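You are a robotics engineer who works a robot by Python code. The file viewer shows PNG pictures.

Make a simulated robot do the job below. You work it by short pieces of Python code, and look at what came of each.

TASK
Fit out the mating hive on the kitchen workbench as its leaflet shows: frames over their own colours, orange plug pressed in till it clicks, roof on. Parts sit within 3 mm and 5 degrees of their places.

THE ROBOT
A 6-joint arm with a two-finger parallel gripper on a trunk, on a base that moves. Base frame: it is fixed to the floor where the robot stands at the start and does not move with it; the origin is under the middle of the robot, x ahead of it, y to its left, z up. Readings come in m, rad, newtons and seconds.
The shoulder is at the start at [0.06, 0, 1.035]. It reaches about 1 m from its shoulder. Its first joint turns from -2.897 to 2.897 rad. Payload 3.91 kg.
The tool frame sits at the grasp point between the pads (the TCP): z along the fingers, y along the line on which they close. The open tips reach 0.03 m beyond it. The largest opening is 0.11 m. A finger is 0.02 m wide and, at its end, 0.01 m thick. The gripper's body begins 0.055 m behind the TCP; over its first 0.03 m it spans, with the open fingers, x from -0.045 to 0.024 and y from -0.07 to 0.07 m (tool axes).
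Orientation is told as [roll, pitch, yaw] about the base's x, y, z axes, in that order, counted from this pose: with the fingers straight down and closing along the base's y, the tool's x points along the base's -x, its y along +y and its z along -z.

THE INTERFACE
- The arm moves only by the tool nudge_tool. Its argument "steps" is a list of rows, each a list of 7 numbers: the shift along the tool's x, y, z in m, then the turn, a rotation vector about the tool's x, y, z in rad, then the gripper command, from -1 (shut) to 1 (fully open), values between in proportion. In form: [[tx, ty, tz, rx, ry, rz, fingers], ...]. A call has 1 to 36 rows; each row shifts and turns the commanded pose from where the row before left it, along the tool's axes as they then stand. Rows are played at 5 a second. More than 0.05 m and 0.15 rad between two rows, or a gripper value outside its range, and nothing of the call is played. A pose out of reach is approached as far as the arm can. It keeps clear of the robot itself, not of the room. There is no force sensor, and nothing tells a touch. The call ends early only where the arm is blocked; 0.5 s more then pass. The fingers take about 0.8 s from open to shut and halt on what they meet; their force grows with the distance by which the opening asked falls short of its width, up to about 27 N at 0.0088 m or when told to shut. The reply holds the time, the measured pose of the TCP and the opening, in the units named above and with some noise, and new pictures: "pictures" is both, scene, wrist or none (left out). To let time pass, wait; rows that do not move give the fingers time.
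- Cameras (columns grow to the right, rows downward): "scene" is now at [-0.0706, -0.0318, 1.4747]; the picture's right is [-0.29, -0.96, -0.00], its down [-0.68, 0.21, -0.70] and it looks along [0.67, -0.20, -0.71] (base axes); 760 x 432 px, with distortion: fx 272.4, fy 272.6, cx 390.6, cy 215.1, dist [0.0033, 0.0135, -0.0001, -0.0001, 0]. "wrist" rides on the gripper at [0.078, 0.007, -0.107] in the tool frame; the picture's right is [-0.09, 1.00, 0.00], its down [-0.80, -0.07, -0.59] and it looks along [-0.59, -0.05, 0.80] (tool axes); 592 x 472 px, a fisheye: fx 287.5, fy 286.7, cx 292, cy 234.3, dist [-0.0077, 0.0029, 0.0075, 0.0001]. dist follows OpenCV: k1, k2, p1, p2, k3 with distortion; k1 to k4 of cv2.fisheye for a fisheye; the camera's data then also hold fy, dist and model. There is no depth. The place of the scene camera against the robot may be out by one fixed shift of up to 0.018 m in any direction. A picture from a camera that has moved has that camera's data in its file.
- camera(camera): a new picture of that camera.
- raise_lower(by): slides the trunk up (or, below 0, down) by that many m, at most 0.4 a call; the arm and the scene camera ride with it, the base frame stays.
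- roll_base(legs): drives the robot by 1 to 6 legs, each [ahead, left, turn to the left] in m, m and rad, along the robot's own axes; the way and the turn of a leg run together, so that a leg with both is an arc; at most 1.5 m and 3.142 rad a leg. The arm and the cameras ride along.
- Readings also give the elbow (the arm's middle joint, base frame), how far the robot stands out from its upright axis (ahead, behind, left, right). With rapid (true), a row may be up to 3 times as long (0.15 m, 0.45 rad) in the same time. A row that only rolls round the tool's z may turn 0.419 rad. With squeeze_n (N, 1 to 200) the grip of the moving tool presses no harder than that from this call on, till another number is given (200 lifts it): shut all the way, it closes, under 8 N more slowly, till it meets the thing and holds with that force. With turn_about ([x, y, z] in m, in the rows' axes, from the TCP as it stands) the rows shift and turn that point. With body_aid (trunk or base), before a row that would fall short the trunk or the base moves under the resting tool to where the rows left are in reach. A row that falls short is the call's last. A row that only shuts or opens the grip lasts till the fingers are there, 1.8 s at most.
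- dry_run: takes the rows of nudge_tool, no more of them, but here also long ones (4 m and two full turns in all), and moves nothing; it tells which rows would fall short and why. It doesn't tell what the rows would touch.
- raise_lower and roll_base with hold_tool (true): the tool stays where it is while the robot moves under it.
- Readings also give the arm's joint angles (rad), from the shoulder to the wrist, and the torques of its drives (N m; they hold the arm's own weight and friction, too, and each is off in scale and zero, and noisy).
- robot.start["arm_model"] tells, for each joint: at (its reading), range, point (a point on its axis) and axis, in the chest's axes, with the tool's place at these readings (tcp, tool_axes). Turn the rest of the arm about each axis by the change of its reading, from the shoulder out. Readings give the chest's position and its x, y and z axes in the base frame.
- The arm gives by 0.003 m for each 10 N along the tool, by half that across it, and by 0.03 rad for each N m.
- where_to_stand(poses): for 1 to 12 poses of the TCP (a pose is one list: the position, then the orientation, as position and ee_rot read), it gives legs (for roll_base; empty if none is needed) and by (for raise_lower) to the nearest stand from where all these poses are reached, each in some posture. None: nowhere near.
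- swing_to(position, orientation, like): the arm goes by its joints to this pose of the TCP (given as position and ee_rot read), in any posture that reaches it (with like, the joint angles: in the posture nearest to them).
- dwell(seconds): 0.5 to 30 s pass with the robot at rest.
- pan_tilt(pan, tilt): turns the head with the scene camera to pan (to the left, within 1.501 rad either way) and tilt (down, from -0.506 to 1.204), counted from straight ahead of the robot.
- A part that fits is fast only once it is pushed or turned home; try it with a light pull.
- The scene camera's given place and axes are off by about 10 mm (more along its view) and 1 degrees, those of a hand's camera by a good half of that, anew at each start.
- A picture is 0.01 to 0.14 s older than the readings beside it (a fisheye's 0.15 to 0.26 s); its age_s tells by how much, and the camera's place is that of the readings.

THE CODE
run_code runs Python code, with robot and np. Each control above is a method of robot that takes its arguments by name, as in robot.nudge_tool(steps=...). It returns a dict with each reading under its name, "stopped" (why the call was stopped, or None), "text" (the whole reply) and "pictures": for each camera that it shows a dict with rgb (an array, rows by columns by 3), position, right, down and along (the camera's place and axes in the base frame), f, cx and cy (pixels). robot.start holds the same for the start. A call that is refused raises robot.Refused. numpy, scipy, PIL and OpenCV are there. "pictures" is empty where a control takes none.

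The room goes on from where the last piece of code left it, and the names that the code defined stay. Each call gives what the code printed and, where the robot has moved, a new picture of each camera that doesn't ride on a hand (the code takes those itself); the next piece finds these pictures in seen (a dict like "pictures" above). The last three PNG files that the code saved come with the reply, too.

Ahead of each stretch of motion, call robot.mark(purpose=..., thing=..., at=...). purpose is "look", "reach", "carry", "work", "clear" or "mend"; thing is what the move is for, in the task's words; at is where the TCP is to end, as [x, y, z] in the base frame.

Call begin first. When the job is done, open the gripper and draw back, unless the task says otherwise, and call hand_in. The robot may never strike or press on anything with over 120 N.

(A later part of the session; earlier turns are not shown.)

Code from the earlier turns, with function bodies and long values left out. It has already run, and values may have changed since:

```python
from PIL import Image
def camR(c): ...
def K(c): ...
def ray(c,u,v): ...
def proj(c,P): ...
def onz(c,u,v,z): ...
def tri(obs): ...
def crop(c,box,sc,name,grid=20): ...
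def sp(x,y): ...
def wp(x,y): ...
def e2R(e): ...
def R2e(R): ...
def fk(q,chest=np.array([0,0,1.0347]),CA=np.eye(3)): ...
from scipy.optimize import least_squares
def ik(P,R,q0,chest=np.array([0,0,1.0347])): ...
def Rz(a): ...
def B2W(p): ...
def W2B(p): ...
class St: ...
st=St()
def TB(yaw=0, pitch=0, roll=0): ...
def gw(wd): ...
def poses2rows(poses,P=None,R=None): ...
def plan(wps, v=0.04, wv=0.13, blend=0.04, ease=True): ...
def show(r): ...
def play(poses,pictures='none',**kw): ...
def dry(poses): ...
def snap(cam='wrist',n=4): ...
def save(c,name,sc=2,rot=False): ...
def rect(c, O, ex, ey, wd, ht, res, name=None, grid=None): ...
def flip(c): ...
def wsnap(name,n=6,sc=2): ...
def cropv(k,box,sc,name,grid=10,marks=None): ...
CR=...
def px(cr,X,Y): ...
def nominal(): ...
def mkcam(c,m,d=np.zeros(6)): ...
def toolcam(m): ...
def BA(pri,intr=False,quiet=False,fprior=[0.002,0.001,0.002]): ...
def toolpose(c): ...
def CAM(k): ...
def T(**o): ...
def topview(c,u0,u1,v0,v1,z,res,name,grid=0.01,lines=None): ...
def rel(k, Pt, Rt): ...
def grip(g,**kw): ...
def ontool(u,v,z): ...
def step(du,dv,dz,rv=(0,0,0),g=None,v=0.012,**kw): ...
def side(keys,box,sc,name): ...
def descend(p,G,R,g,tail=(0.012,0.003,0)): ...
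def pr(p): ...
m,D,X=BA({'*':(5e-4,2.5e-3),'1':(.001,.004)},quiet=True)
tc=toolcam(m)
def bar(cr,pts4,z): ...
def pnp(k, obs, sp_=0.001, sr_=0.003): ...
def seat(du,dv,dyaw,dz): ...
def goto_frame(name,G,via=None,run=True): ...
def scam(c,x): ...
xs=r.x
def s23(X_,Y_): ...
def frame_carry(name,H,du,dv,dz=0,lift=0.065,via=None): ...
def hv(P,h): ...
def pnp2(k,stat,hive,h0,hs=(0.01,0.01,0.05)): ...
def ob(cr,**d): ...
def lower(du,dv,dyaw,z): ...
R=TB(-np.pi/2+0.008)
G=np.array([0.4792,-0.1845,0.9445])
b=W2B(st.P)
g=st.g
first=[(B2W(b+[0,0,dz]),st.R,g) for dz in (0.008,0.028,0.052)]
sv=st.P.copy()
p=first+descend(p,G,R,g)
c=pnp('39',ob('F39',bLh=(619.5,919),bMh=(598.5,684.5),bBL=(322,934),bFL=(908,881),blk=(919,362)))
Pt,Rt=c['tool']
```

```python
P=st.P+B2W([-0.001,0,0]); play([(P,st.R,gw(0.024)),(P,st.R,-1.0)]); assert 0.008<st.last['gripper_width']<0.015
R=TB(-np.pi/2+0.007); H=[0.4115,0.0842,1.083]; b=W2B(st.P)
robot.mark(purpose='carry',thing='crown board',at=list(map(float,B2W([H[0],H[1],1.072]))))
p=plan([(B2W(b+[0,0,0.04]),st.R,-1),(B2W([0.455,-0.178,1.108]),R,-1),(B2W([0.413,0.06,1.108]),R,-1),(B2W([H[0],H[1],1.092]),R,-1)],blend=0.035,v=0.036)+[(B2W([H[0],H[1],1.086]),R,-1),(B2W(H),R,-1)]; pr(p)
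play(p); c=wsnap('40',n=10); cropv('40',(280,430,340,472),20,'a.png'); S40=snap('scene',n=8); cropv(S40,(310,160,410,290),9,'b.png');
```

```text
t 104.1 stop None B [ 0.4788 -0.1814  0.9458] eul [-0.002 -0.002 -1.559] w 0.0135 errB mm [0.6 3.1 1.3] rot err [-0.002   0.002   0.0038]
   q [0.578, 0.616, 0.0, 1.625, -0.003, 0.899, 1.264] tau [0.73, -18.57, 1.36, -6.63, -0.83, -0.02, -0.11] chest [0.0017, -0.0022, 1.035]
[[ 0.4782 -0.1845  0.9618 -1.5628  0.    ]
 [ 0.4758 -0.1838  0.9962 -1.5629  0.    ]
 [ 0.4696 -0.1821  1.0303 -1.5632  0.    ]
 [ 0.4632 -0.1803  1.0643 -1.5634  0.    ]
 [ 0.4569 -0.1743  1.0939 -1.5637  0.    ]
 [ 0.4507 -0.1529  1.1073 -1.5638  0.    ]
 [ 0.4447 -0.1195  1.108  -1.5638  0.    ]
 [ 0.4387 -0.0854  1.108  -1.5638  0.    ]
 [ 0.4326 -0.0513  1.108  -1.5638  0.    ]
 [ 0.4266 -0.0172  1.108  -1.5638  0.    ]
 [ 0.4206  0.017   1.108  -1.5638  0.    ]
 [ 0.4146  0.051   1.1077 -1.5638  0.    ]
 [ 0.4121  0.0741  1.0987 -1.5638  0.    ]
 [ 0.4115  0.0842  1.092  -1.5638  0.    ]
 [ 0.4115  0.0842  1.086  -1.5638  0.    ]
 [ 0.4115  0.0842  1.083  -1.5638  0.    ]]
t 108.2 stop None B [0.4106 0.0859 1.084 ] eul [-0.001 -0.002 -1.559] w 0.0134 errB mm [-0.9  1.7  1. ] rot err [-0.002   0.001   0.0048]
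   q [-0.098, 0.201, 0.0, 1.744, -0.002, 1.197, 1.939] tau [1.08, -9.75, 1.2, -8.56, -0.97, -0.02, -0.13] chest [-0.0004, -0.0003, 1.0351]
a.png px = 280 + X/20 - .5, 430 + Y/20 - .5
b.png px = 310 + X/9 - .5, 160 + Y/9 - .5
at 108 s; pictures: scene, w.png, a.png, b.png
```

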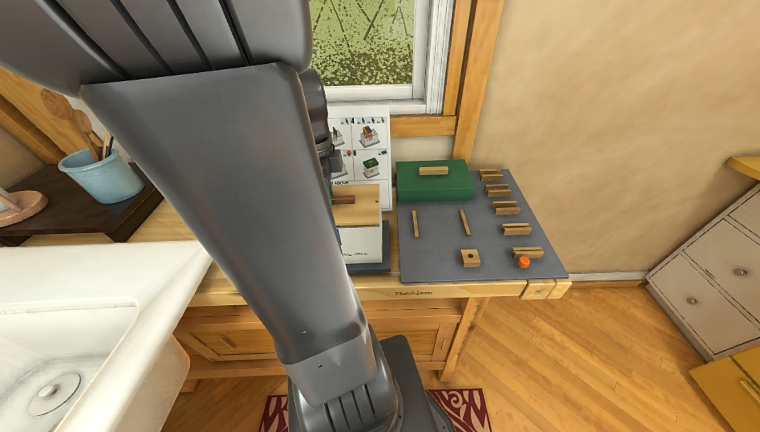

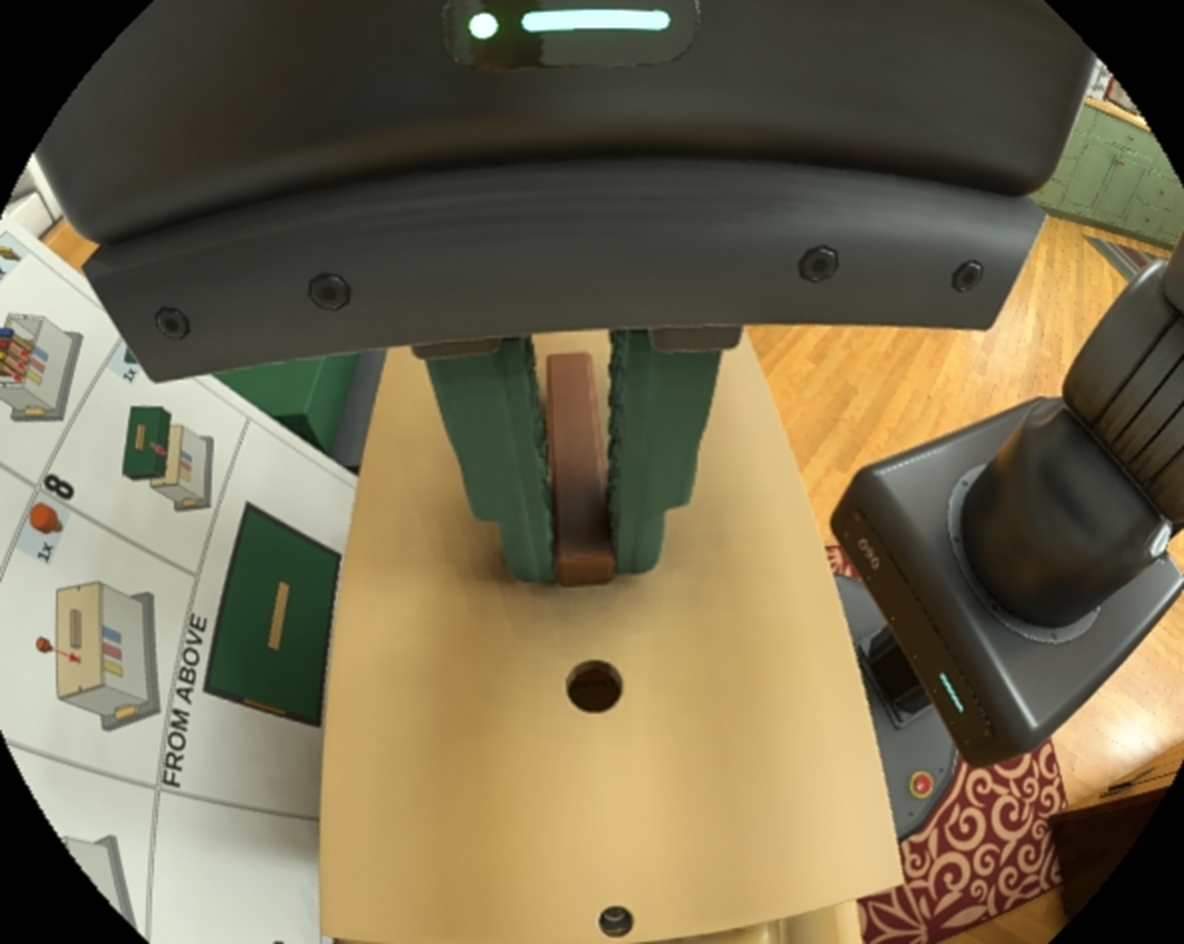

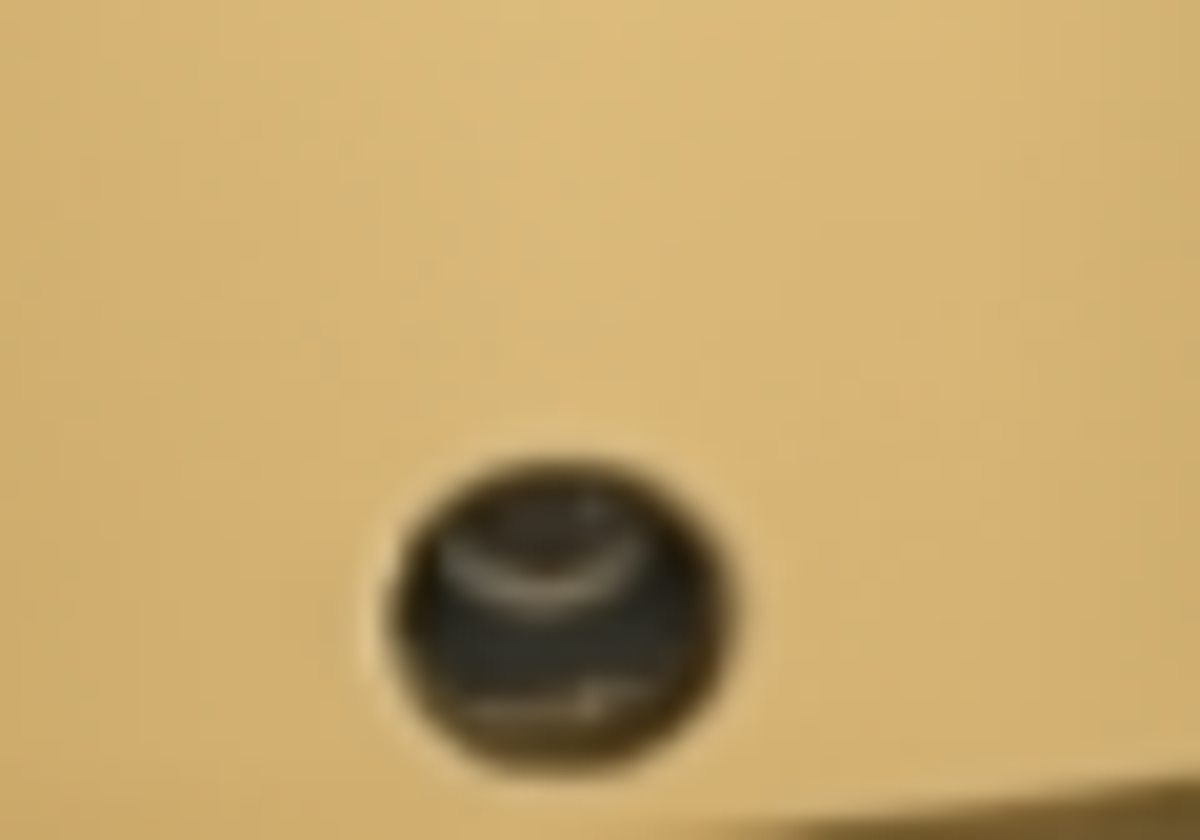

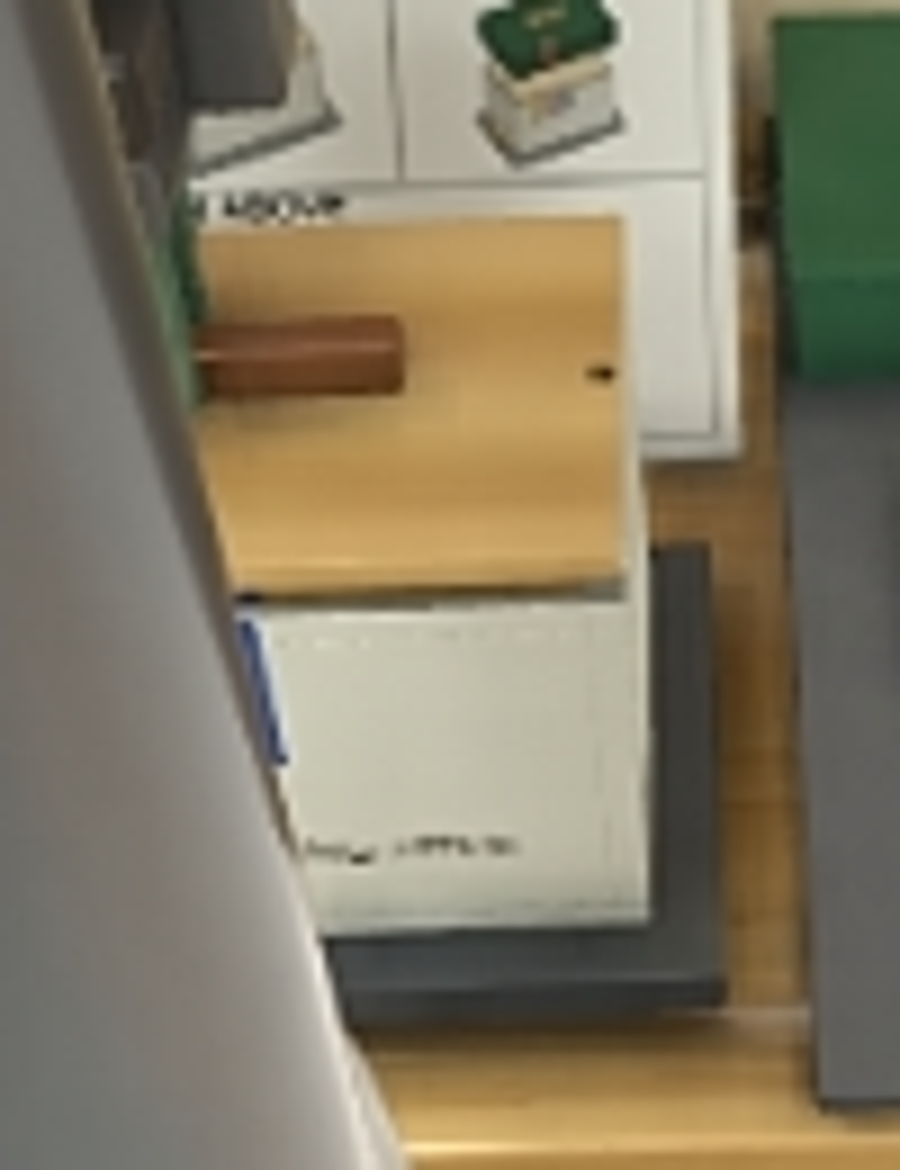

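```python
CR['A40']=('40',280,430,20); CR['F40']=('40',0,0,2); CR['L35']=('35',0,220,6); CR['L37']=('37',0,220,6); CR['F37']=('37',0,0,2); CR['A37']=('37',150,170,5); CR['F8']=('8',0,0,2); CR['G3']=('3',0,0,3); CR['L29']=('29',340,150,10)
hole=ontool(*px('A40',562,618)[1:],0.033); mid=ontool(*px('F40',594.5,686.5)[1:],0.033); cL=ontool(*px('F40',321,936)[1:],0.033); cR=ontool(*px('F40',903,884)[1:],0.033)
print('hole',hole,'mid',mid,cL,cR)
for z in (0.046,0.049): print('pin',ontool(*px('A40',545,505)[1:],z))
print('rim edge',ontool(*px('A40',560,706)[1:],0.051))
hh=np.array([0.009,-0.0291,0.0017])
c37,h3=pnp2('37',[],ob('A37',hFR=(1242,66),hBR=(87,152),hiFR=(1236,131),hiBR=(100,216),ribR=(1326,648),ribL=(1357,772))+ob('F37',nbFR=(890,671),nbFL=(914,770),nbBR=(293,722),nbBL=(286,828),nrFR=(927,828),nrBR=(286,892)),hh,hs=(0.0002,0.0002,0.001))
LM={'TR':dict(L35=(880,748),L37=(494,483),L29=(470,692),F8=(834,427),G3=(1046,616)),'TL':dict(L35=(846,1268),L37=(371,1236),F8=(705,433),G3=(819,630)),
    'g1':dict(L35=(852,508),L37=(494,150),L29=(775,590)),'g2':dict(L35=(785,985),L37=(305,804),F8=(776,409),G3=(933,588))}
for n,o in LM.items():
    P,res=T(**o); X[n]=B2W(P); print(n,P,res)
cropv('40',(0,180,180,420),6,'a.png');
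```

```text
hole [0.0902 0.0004 0.033 ] mid [0.0363 0.0001 0.033 ] [0.0953 0.0647 0.033 ] [ 0.0958 -0.0634  0.033 ]
pin [0.0893 0.0003 0.046 ]
pin [0.0897 0.0003 0.049 ]
rim edge [0.0951 0.0004 0.051 ]
pnp 37 tool [0.4099 0.0119 1.0446] [ 0.0048  0.0031 -1.5712] hive [ 0.009  -0.0291  0.0019] res [-1.  -0.1  0.5 -1.1 -1.4  0.1  1.  -1.2 -0.9  0.  -0.7  0.7  0.2 -0.1  1.2  0.5 -0.4  0.6  0.4  0.7  0.8 -0.   0.  -1.3]
TR [ 0.586  -0.0012  0.9585] [[0.3, -0.5], [0.2, 0.2], [-0.6, 0.5], [0.1, -0.6], [0.1, -0.3]]
TL [0.5853 0.103  0.9592] [[0.2, -0.3], [0.5, 0.1], [-0.1, -0.0], [-0.3, -0.4]]
g1 [ 0.5904 -0.0466  0.9753] [[0.7, -0.6], [0.1, 0.1], [-0.6, -0.5]]
g2 [0.5913 0.0512 0.9755] [[0.9, -0.1], [0.5, -0.2], [-0.5, -0.4], [0.0, -0.5]]
a.png px = 0 + X/6 - .5, 180 + Y/6 - .5
at 108 s; pictures: a.png
```

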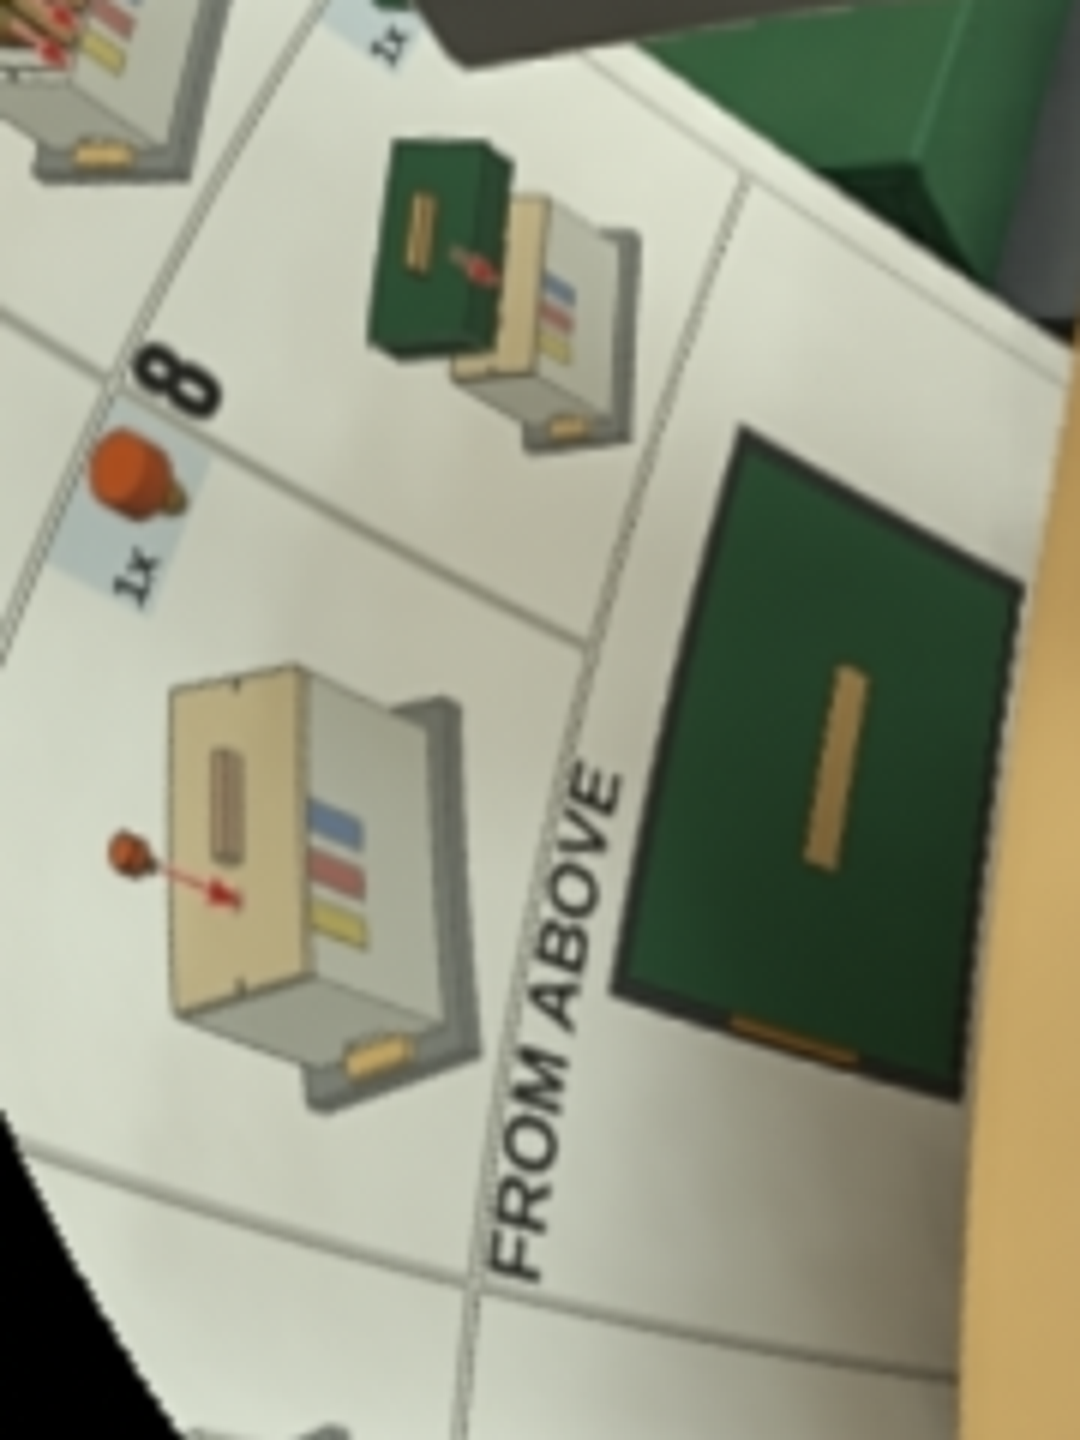

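```python
CR['L40']=('40',0,180,6)
pinL=hv(B2W([0.4013,0.2058,1.037]),hh); pinR=hv(B2W([0.4022,0.0065,1.037]),hh)
c=pnp('40',ob('L40',TR=(740,424),TL=(610,991),g1=(748,179),g2=(590,650),rFL=(917,165))+[(pinL,*px('A40',545,505)[1:])])
Pt,Rt=c['tool']
# board axis in the hand from its long edges and holes
eL=[ontool(*px('F40',*xy)[1:],0.033) for xy in [(321,936),(322,720),(341,556),(358,476),(389,348)]]; eR=[ontool(*px('F40',*xy)[1:],0.033) for xy in [(903,884),(875,740),(838,594),(803,478),(744,328)]]
print(np.array(eL),np.array(eR))
sl=(np.polyfit(np.array(eL)[:,0],np.array(eL)[:,1],1)[0]+np.polyfit(np.array(eR)[:,0],np.array(eR)[:,1],1)[0])/2; print('slope',sl)
hR=hole-0.1995*np.array([1,sl,0])
print('holes',W2B(Pt+Rt@hole),W2B(Pt+Rt@hR),'pins',W2B(pinL),W2B(pinR))
sc=scam(S40,xs); print('scene right hole',W2B(onz(sc,310+600/9-.5,160+372/9-.5,1.052)), 'hive FR', W2B(onz(sc,310+628/9-.5,160+600/9-.5,1.034)), W2B(hv(X['hFR'],hh)), 'board FR',W2B(onz(sc,310+622/9-.5,160+560/9-.5,1.052)))
```

```text
pnp 40 tool [0.4108 0.0873 1.0849] [-0.0018 -0.0029 -1.5611] res [ 0.1  0.7 -0.   1.   0.2 -0.5  0.1 -0.7 -0.1 -0.3 -0.1  0.1]
[[ 0.0953  0.0647  0.033 ]
 [ 0.0431  0.0655  0.033 ]
 [-0.0021  0.0654  0.033 ]
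 [-0.0289  0.0645  0.033 ]
 [-0.0861  0.0636  0.033 ]] [[ 0.0958 -0.0634  0.033 ]
 [ 0.0596 -0.0637  0.033 ]
 [ 0.0204 -0.0641  0.033 ]
 [-0.0168 -0.0649  0.033 ]
 [-0.0845 -0.0645  0.033 ]]
slope 0.007121360824621737
holes [0.4102 0.1774 1.0517] [ 0.4107 -0.0221  1.0523] pins [0.4101 0.1767 1.037 ] [ 0.4114 -0.0226  1.037 ]
scene right hole [ 0.4087 -0.0212  1.052 ] hive FR [ 0.3471 -0.0277  1.034 ] [ 0.3467 -0.0274  1.0341] board FR [ 0.3432 -0.0272  1.052 ]
at 108 s; pictures: none, as the robot has not moved
```

```python
P=st.P+B2W([0.0001,-0.0003,0]); R=st.R
play([(P+[0,0,-dz],R,-1) for dz in (0.002,0.005,0.008,0.0105,0.012)])
c=wsnap('41',n=8); cropv('41',(280,430,340,472),20,'a.png'); S41=snap('scene',n=8); cropv(S41,(310,160,410,290),9,'b.png');
```

```text
t 109.3 stop None B [0.4108 0.0859 1.0743] eul [-0.001 -0.002 -1.559] w 0.0134 errB mm [-0.8  2.   3.3] rot err [-0.002   0.001   0.0048]
   q [-0.098, 0.213, 0.0, 1.758, -0.002, 1.173, 1.937] tau [0.69, -7.07, 1.25, -6.8, -0.66, -0.31, -0.06] chest [-0.0004, 0.0007, 1.0357]
a.png px = 280 + X/20 - .5, 430 + Y/20 - .5
b.png px = 310 + X/9 - .5, 160 + Y/9 - .5
at 109 s; pictures: scene, w.png, a.png, b.png
```

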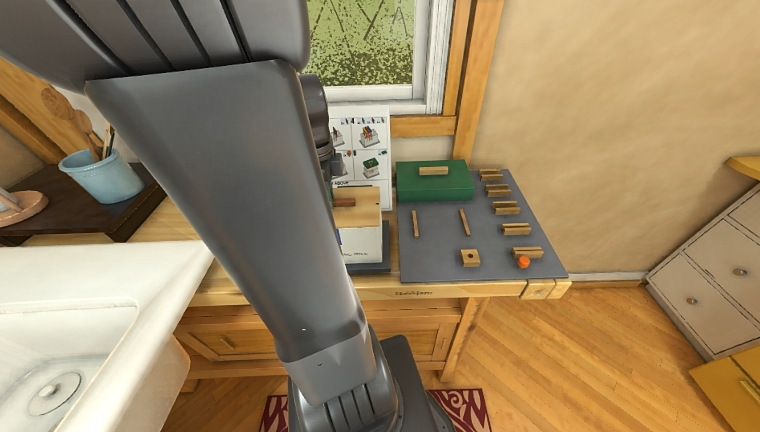

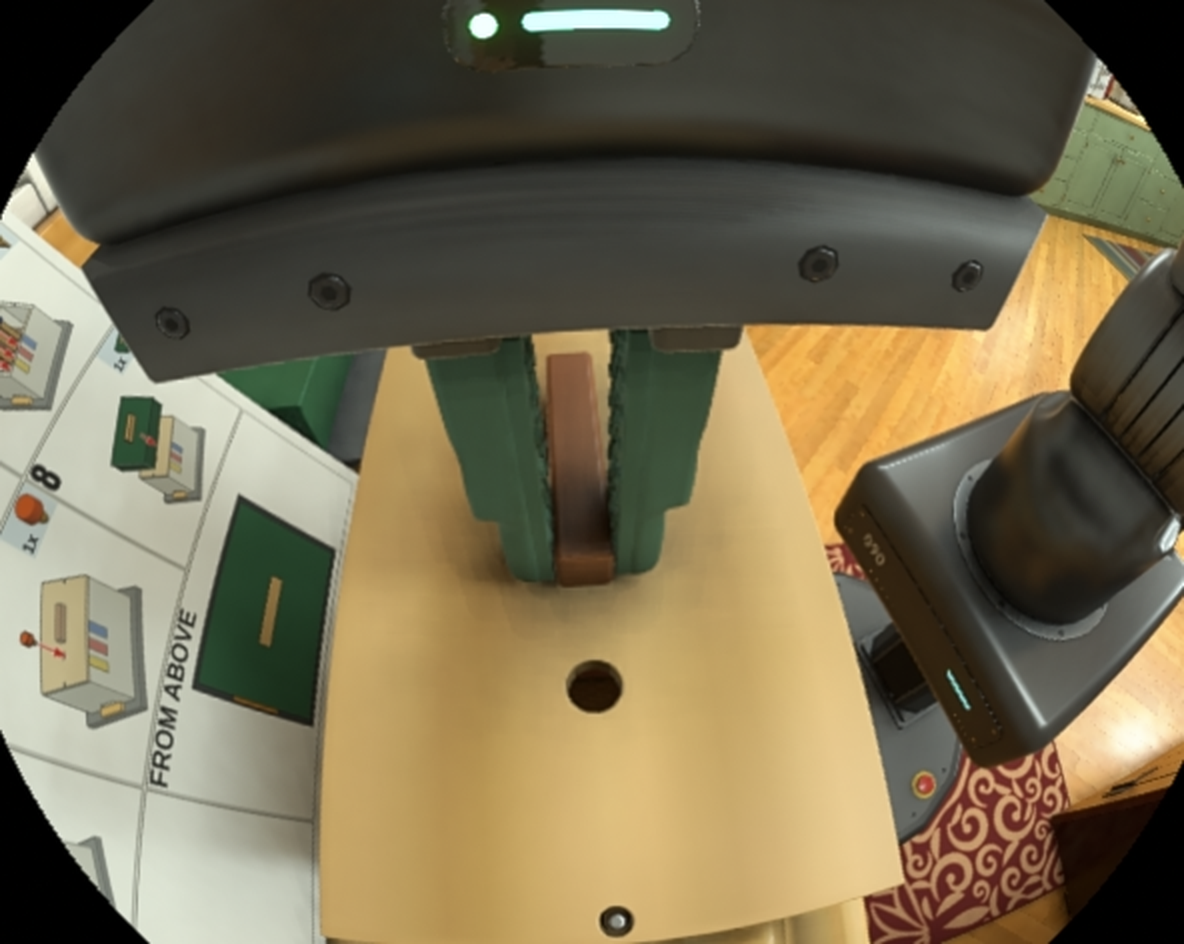

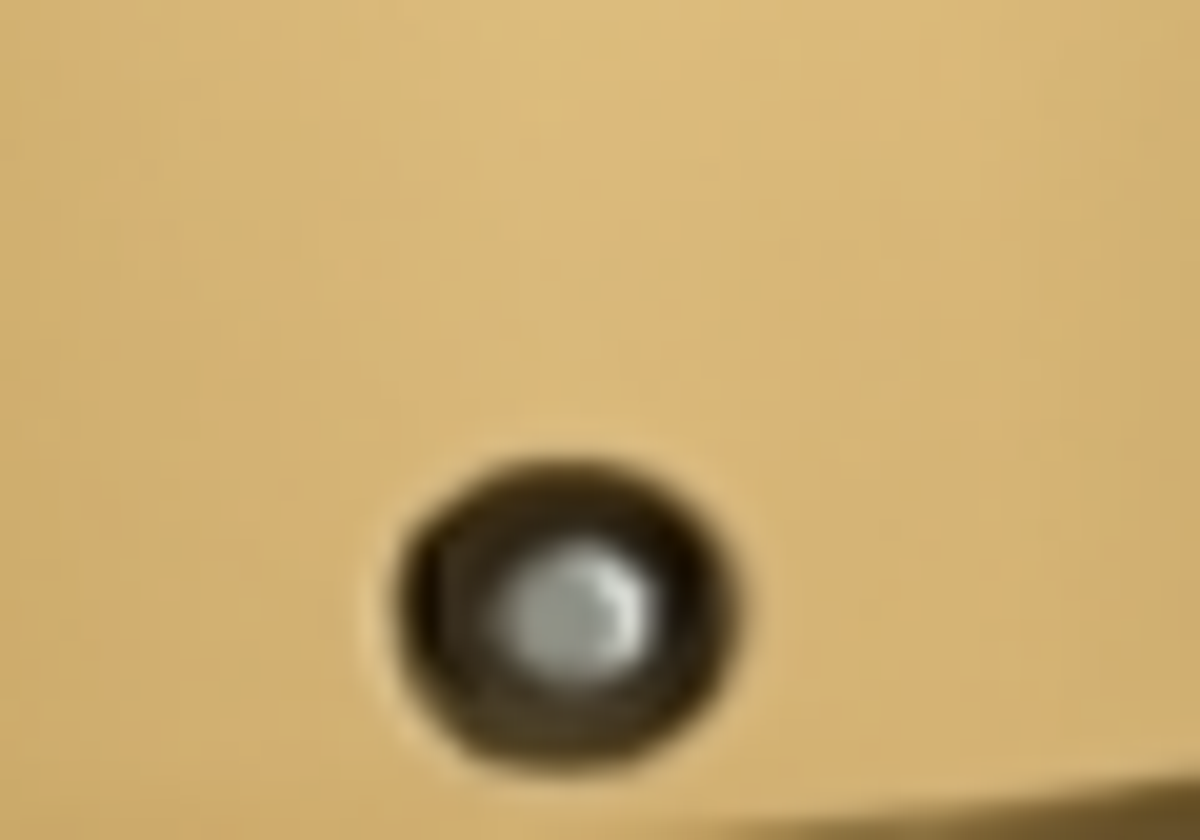

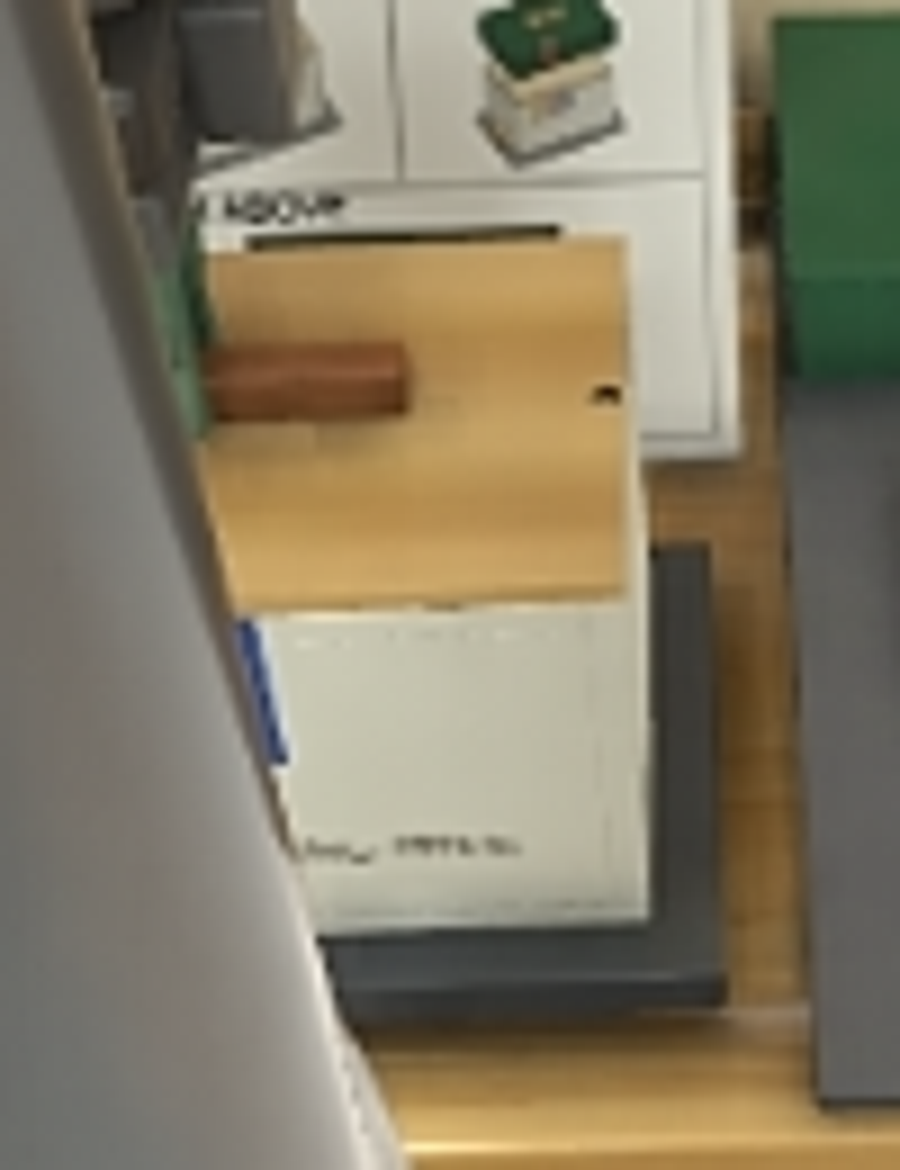

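```python
robot.mark(purpose='clear',thing='crown board',at=list(map(float,st.P+[0,0,0.04])))
grip(gw(0.04)); c=wsnap('42',n=6)
ims=[]
def circ(c,P,r): 
    t=np.linspace(0,2*np.pi,40); return proj(c,P+np.c_[r*np.cos(t),r*np.sin(t),0*t])
for k in ['19','23','34','14','5','13']:
    c=CAM(k); u,v=proj(c,X['plug']-[0,0,0.01])[0]; u=int(u);v=int(v)
    mk=[circ(c,X['plug'],0.011),circ(c,X['plug']-[0,0,0.017],0.011),circ(c,X['plug']-[0,0,0.027],0.005)]
    ims.append((cropv(k,(u-25,v-25,u+25,v+25),6,None),cropv(k,(u-25,v-25,u+25,v+25),6,None,marks=mk)))
o=Image.new('RGB',(1800,600))
for j,(a,b_) in enumerate(ims): o.paste(a,(j*300,0)); o.paste(b_,(j*300,300))
o.save('a.png')
```

```text
t 110.1 stop None B [0.4108 0.0868 1.0711] eul [-0.002 -0.002 -1.559] w 0.0403 errB mm [-0.8  2.9  0.1] rot err [-0.002   0.002   0.0048]
   q [-0.098, 0.216, 0.0, 1.763, -0.002, 1.164, 1.939] tau [0.79, -10.37, 1.17, -8.02, -0.96, -0.01, -0.13] chest [0.0001, 0.0006, 1.0354]
None px = 493 + X/6 - .5, 284 + Y/6 - .5
None px = 493 + X/6 - .5, 284 + Y/6 - .5
None px = 543 + X/6 - .5, 271 + Y/6 - .5
None px = 543 + X/6 - .5, 271 + Y/6 - .5
None px = 505 + X/6 - .5, 284 + Y/6 - .5
None px = 505 + X/6 - .5, 284 + Y/6 - .5
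None px = 544 + X/6 - .5, 320 + Y/6 - .5
None px = 544 + X/6 - .5, 320 + Y/6 - .5
None px = 325 + X/6 - .5, 323 + Y/6 - .5
None px = 325 + X/6 - .5, 323 + Y/6 - .5
None px = 415 + X/6 - .5, 307 + Y/6 - .5
None px = 415 + X/6 - .5, 307 + Y/6 - .5
at 110 s; pictures: scene, w.png, a.png
```

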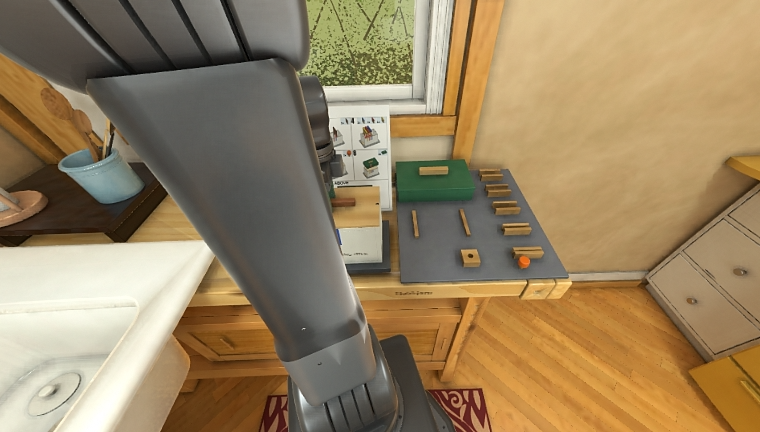

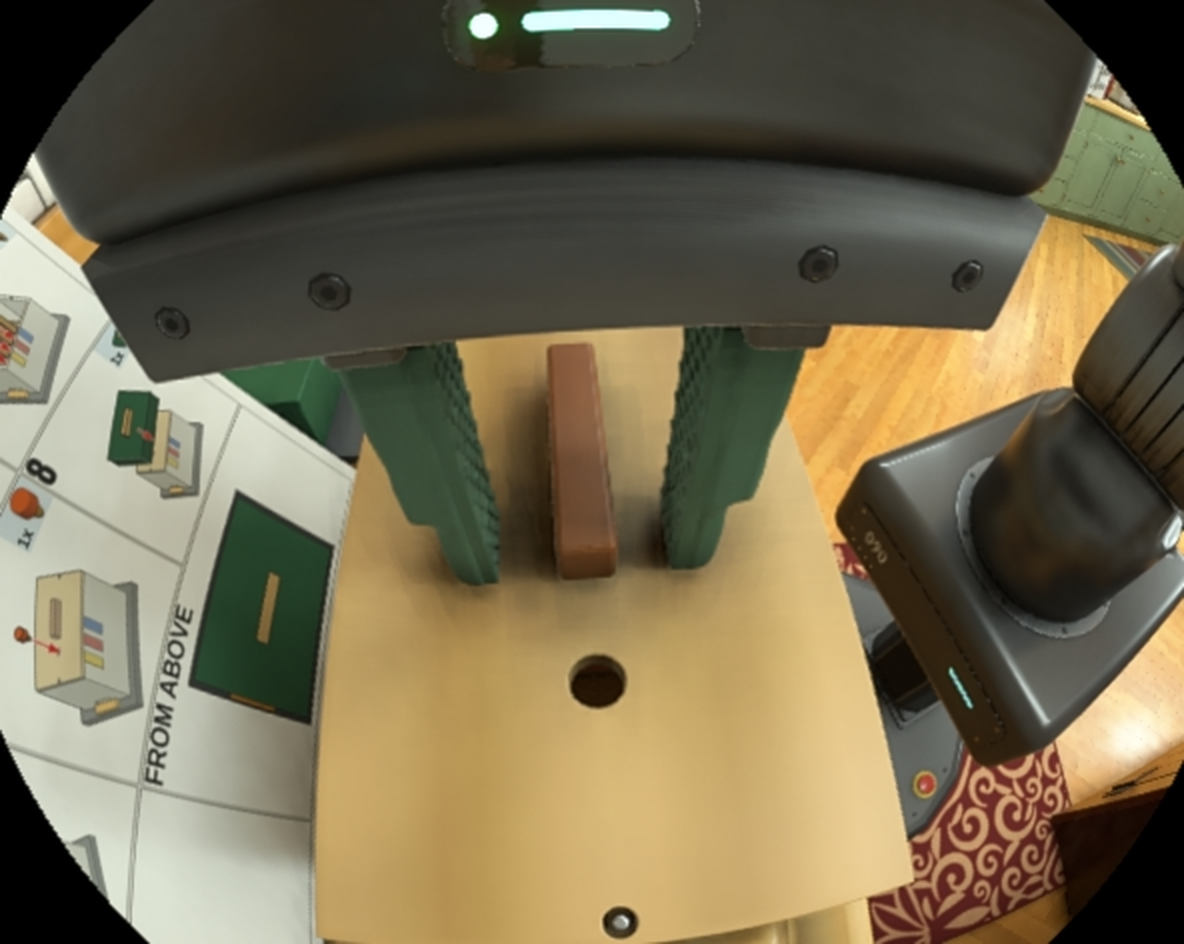

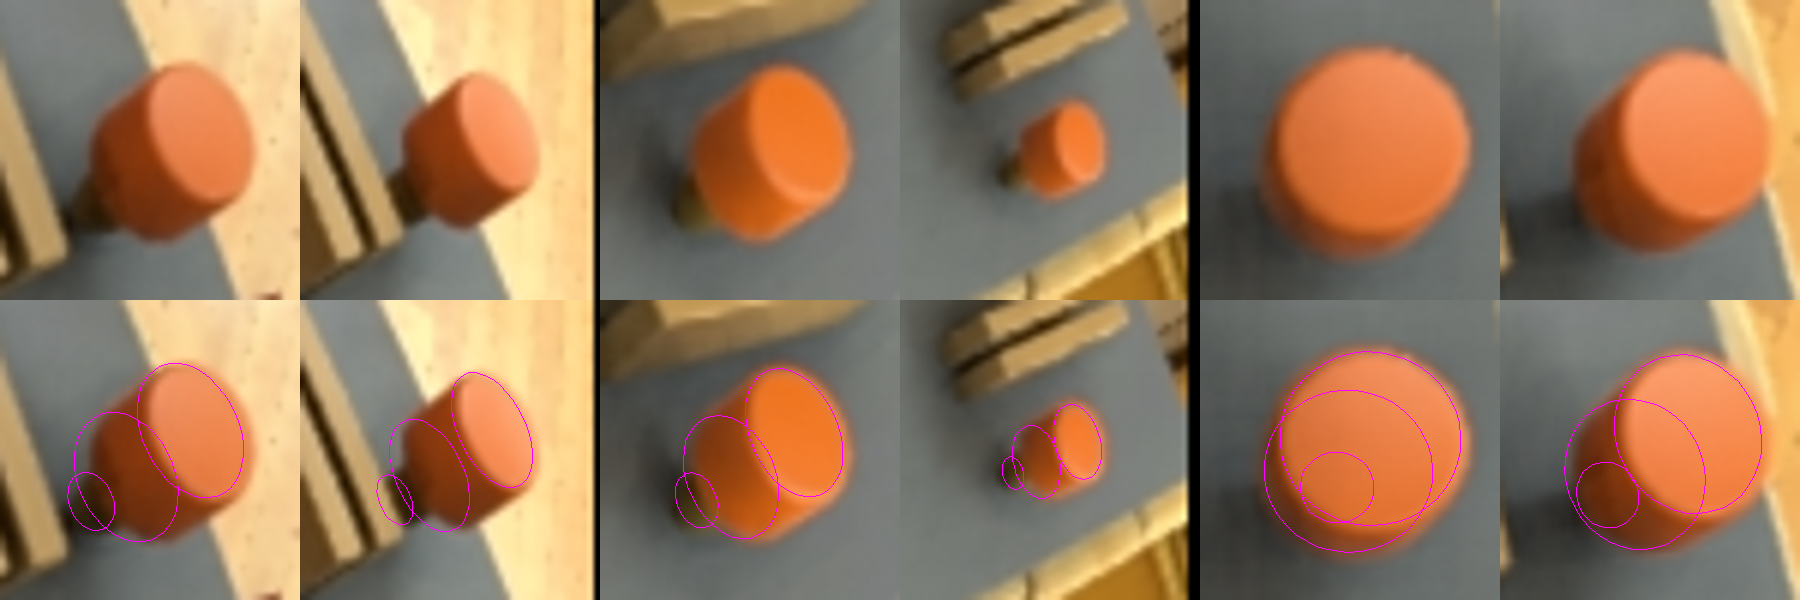

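```python
R=TB(-0.4); G=np.array([0.3252,-0.3695,0.9428]); b=W2B(st.P); g=st.g
first=[(B2W(b+[0,0,dz]),st.R,g) for dz in (0.008,0.026)]
sv=st.P.copy(); st.P=first[-1][0]
p=plan([(B2W(b+[-0.005,-0.025,0.046]),TB(-1.52),g),(B2W([0.385,-0.07,1.112]),TB(-1.2),g),(B2W([0.328,-0.355,1.04]),R,g),(B2W([G[0],G[1],0.99]),R,g),(B2W(G),R,g)],blend=0.035)
st.P=sv; p=first+descend(p,G,R,g); pr(p)
robot.mark(purpose='reach',thing='orange plug',at=list(map(float,B2W(G))))
play(p); c=wsnap('43'); cropv('43',(220,210,370,340),9,'a.png');
```

```text
[[ 0.4116  0.0839  1.079  -1.5638  0.04  ]
 [ 0.4116  0.0839  1.097  -1.5638  0.04  ]
 [ 0.4086  0.069   1.1088 -1.5378  0.04  ]
 [ 0.4024  0.0339  1.116  -1.458   0.04  ]
 [ 0.3961 -0.004   1.1146 -1.3639  0.04  ]
 [ 0.3897 -0.0419  1.113  -1.2697  0.04  ]
 [ 0.383  -0.0794  1.1087 -1.1733  0.04  ]
 [ 0.3758 -0.1162  1.1003 -1.0704  0.04  ]
 [ 0.3684 -0.1528  1.0911 -0.9676  0.04  ]
 [ 0.3611 -0.1894  1.0818 -0.8647  0.04  ]
 [ 0.3538 -0.2261  1.0726 -0.7619  0.04  ]
 [ 0.3465 -0.2627  1.0633 -0.6591  0.04  ]
 [ 0.3391 -0.2993  1.0541 -0.5562  0.04  ]
 [ 0.3319 -0.3357  1.0446 -0.4534  0.04  ]
 [ 0.3271 -0.3598  1.0219 -0.4     0.04  ]
 [ 0.3254 -0.3685  0.985  -0.4     0.04  ]
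 [ 0.3252 -0.3695  0.9548 -0.4     0.04  ]
 [ 0.3252 -0.3695  0.9458 -0.4     0.04  ]
 [ 0.3252 -0.3695  0.9428 -0.4     0.04  ]]
t 115.0 stop None B [ 0.3245 -0.3662  0.9438] eul [ 0.001 -0.003 -0.405] w 0.0403 errB mm [-0.7  3.3  1. ] rot err [-0.0003 -0.0032 -0.005 ]
   q [1.103, 0.623, 0.0, 1.621, 0.003, 0.894, -0.422] tau [0.73, -18.51, 1.28, -6.29, -0.9, -0.04, -0.07] chest [0.0005, -0.002, 1.0349]
a.png px = 220 + X/9 - .5, 210 + Y/9 - .5
at 115 s; pictures: scene, w.png, a.png
```

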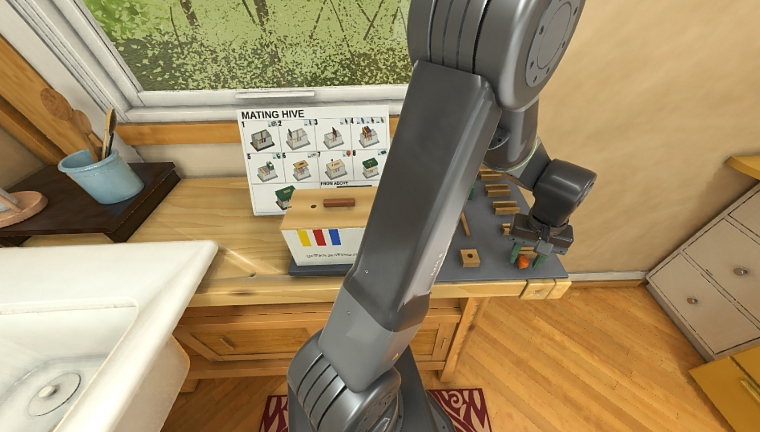

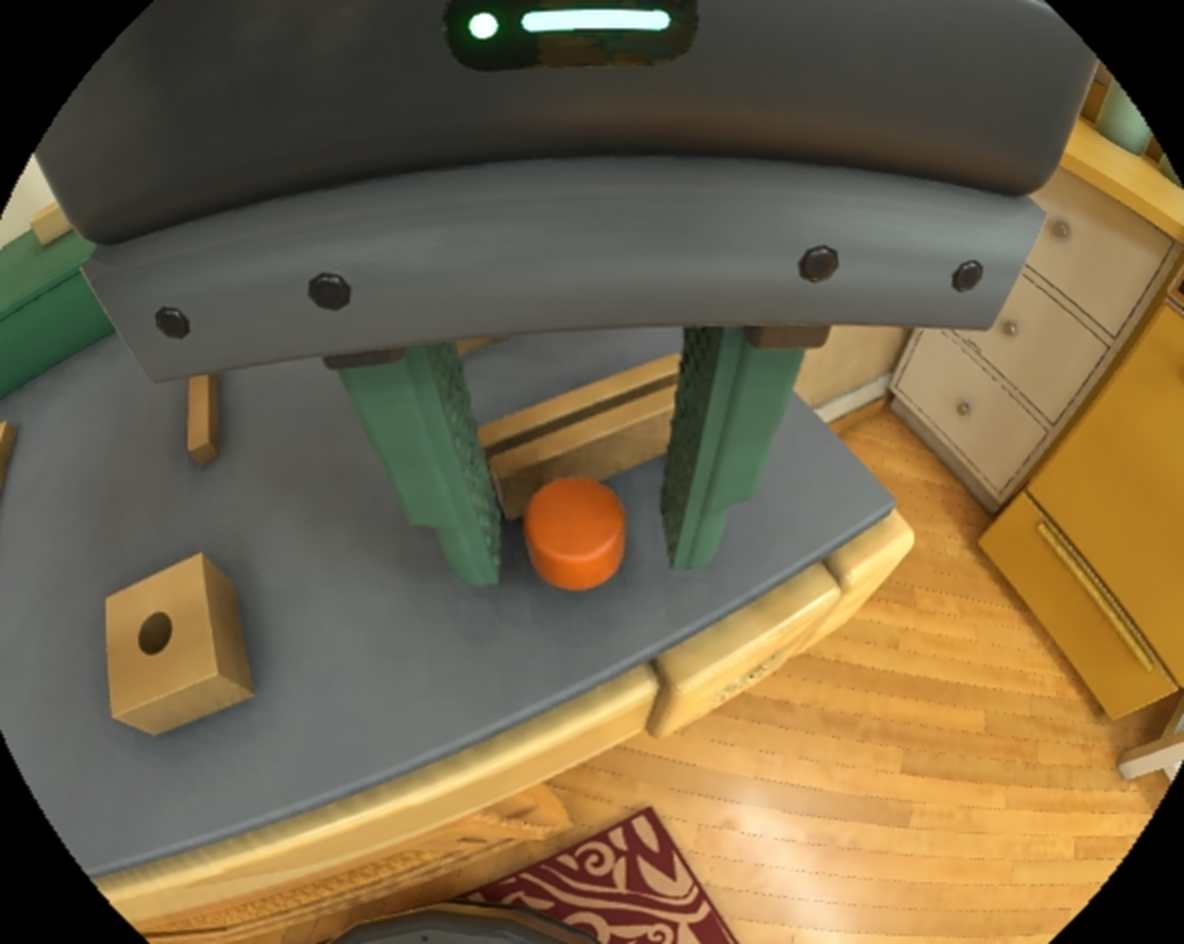

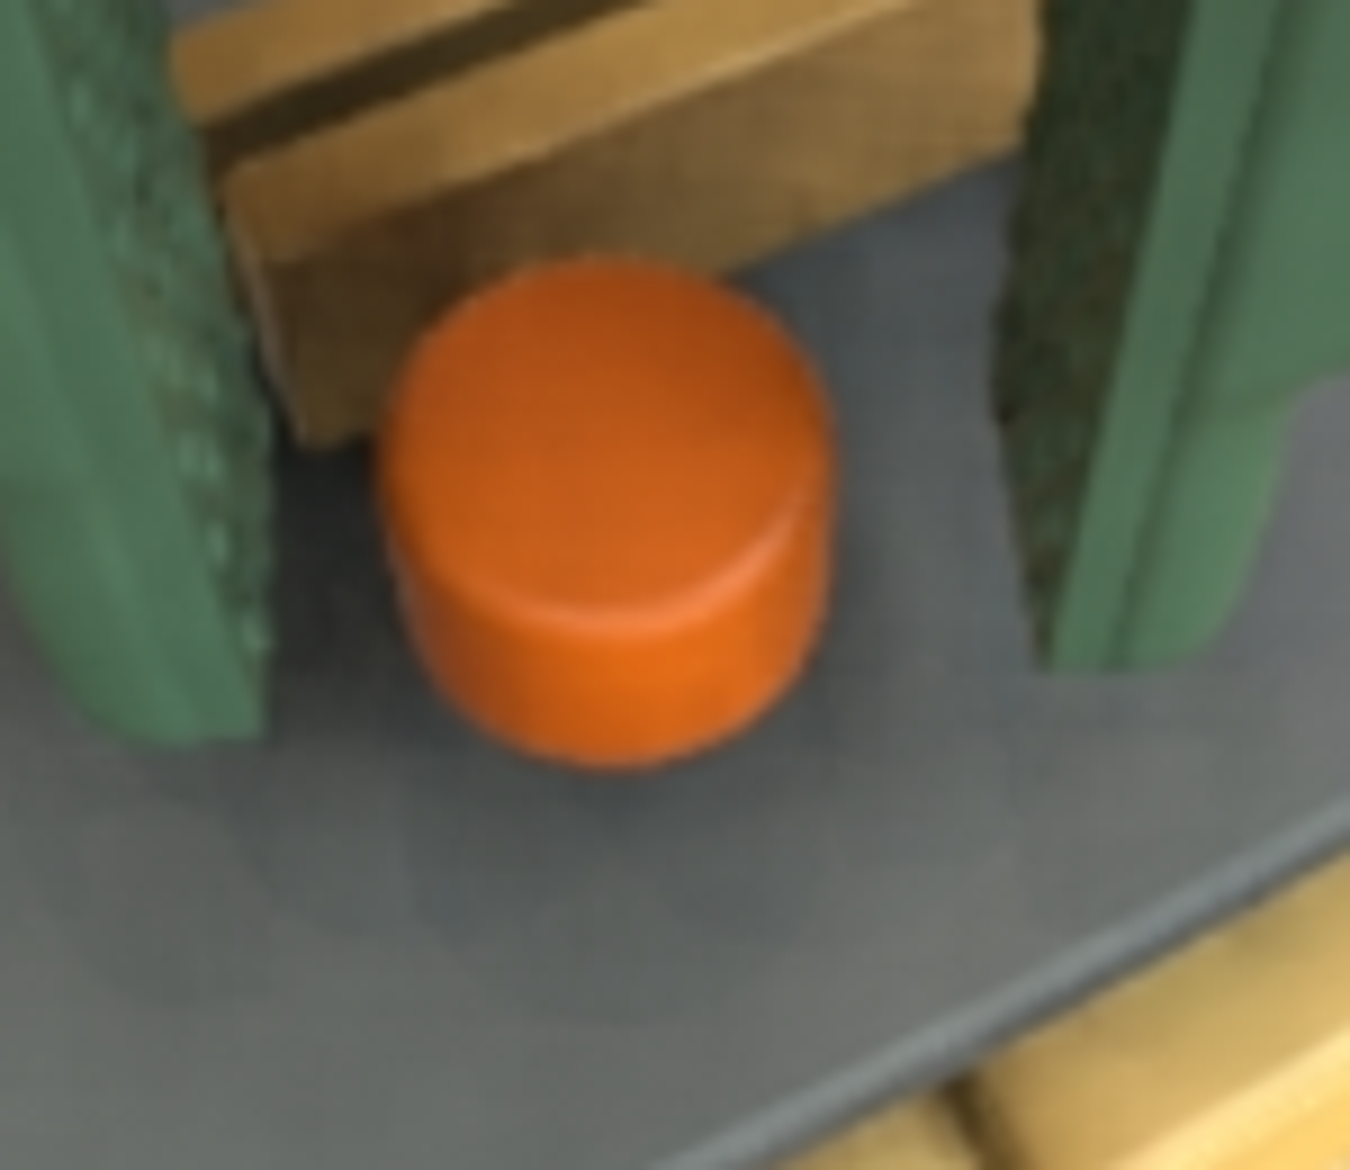

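```python
CR['A43']=('43',220,210,9); CR['F43']=('43',0,0,2)
def plugfit(cr,top,bot,z0,hh_=0.015,free=False):
    tp=np.array([px(cr,*xy)[1:] for xy in top]); bt=np.array([px(cr,*xy)[1:] for xy in bot])
    def f(x):
        a=[np.linalg.norm(ontool(*q,x[2])[:2]-x[:2])-x[3] for q in tp]; b=[np.linalg.norm(ontool(*q,x[2]+x[4])[:2]-x[:2])-x[3] for q in bt]
        return np.r_[np.array(a+b)/0.0002,(x[2]-z0)/0.0007,(x[4]-hh_)/0.002]
    r=least_squares(f,[0,0,z0,0.012,hh_],x_scale=1e-3); print('plug x,y,ztop,r,h',r.x,np.round(r.fun,1)); return r.x
c=pnp('43',ob('F43',blk=(155,633))+[(X['plug'],*px('A43',607,437)[1:])])
Pt,Rt=c['tool']
pf=plugfit('A43',[(603,255),(378,462),(836,455),(450,315),(760,305),(615,625)],[(615,772),(470,715),(770,700)],Pt[2]-0.9245)
```

```text
pnp 43 tool [ 0.3236 -0.3684  0.9439] [ 0.0027 -0.0039 -0.4063] res [-0.  -0.2  0.1  0.2]
plug x,y,ztop,r,h [-0.0014  0.0015  0.0193  0.0117  0.0165] [-0.2  1.6  1.8 -0.9 -0.4 -1.7  1.  -0.3 -1.  -0.1  0.7]
at 115 s; pictures: none, as the robot has not moved
```

```python
P=st.P+Rt@np.array([pf[0],pf[1]*0.85,0.0008]); play([(P,st.R,gw(0.034)),(P,st.R,-1.0)]); assert 0.018<st.last['gripper_width']<0.026
c=wsnap('44',n=4)
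R=TB(-np.pi/2+0.005); H=[0.4112,0.1195,1.0915]; b=W2B(st.P)
robot.mark(purpose='carry',thing='orange plug',at=list(map(float,B2W([H[0],H[1],1.075]))))
p=plan([(B2W(b+[0,0,0.06]),st.R,-1),(B2W([0.36,-0.14,1.125]),TB(-1.0),-1),(B2W([0.408,0.105,1.13]),R,-1),(B2W([H[0],H[1],1.102]),R,-1)],blend=0.035)+[(B2W([H[0],H[1],1.095]),R,-1),(B2W(H),R,-1)]; pr(p)
play(p); c=wsnap('45',n=10); side(['44','45'],(245,225,340,320),9,'a.png');
```

```text
t 115.9 stop None B [ 0.3263 -0.3672  0.9421] eul [ 0.003 -0.003 -0.405] w 0.0223 errB mm [-0.7  1.7  0.1] rot err [ 0.0016 -0.0039 -0.005 ]
   q [1.101, 0.627, 0.0, 1.62, 0.003, 0.894, -0.421] tau [0.97, -18.27, 1.3, -6.59, -0.84, 0.05, -0.11] chest [0.0005, -0.0021, 1.0349]
[[ 0.3269 -0.3689  0.9613 -0.4     0.    ]
 [ 0.3278 -0.3632  0.9966 -0.4     0.    ]
 [ 0.3316 -0.3368  1.0192 -0.484   0.    ]
 [ 0.3365 -0.303   1.0374 -0.5726  0.    ]
 [ 0.3413 -0.2692  1.0556 -0.6612  0.    ]
 [ 0.3462 -0.2354  1.0737 -0.7498  0.    ]
 [ 0.3511 -0.2016  1.0919 -0.8384  0.    ]
 [ 0.356  -0.1678  1.11   -0.927   0.    ]
 [ 0.3617 -0.1327  1.1226 -1.0154  0.    ]
 [ 0.3687 -0.0954  1.1259 -1.1031  0.    ]
 [ 0.3762 -0.0574  1.1267 -1.1907  0.    ]
 [ 0.3836 -0.0195  1.1275 -1.2783  0.    ]
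 [ 0.391   0.0185  1.1282 -1.3659  0.    ]
 [ 0.3985  0.0564  1.129  -1.4536  0.    ]
 [ 0.4059  0.0941  1.1294 -1.5412  0.    ]
 [ 0.4098  0.1133  1.114  -1.5658  0.    ]
 [ 0.4112  0.1195  1.102  -1.5658  0.    ]
 [ 0.4112  0.1195  1.095  -1.5658  0.    ]
 [ 0.4112  0.1195  1.0915 -1.5658  0.    ]]
t 120.9 stop None B [0.4113 0.1221 1.0923] eul [ 0.004  0.001 -1.565] w 0.0223 errB mm [0.1 2.6 0.8] rot err [ 0.001  -0.004   0.0008]
   q [-0.188, 0.209, 0.0, 1.707, -0.002, 1.223, 2.033] tau [0.52, -10.62, 1.29, -8.31, -1.02, -0.08, -0.06] chest [0.0, -0.0005, 1.0352]
None px = 245 + X/9 - .5, 225 + Y/9 - .5
None px = 245 + X/9 - .5, 225 + Y/9 - .5
at 121 s; pictures: scene, w.png, a.png
```

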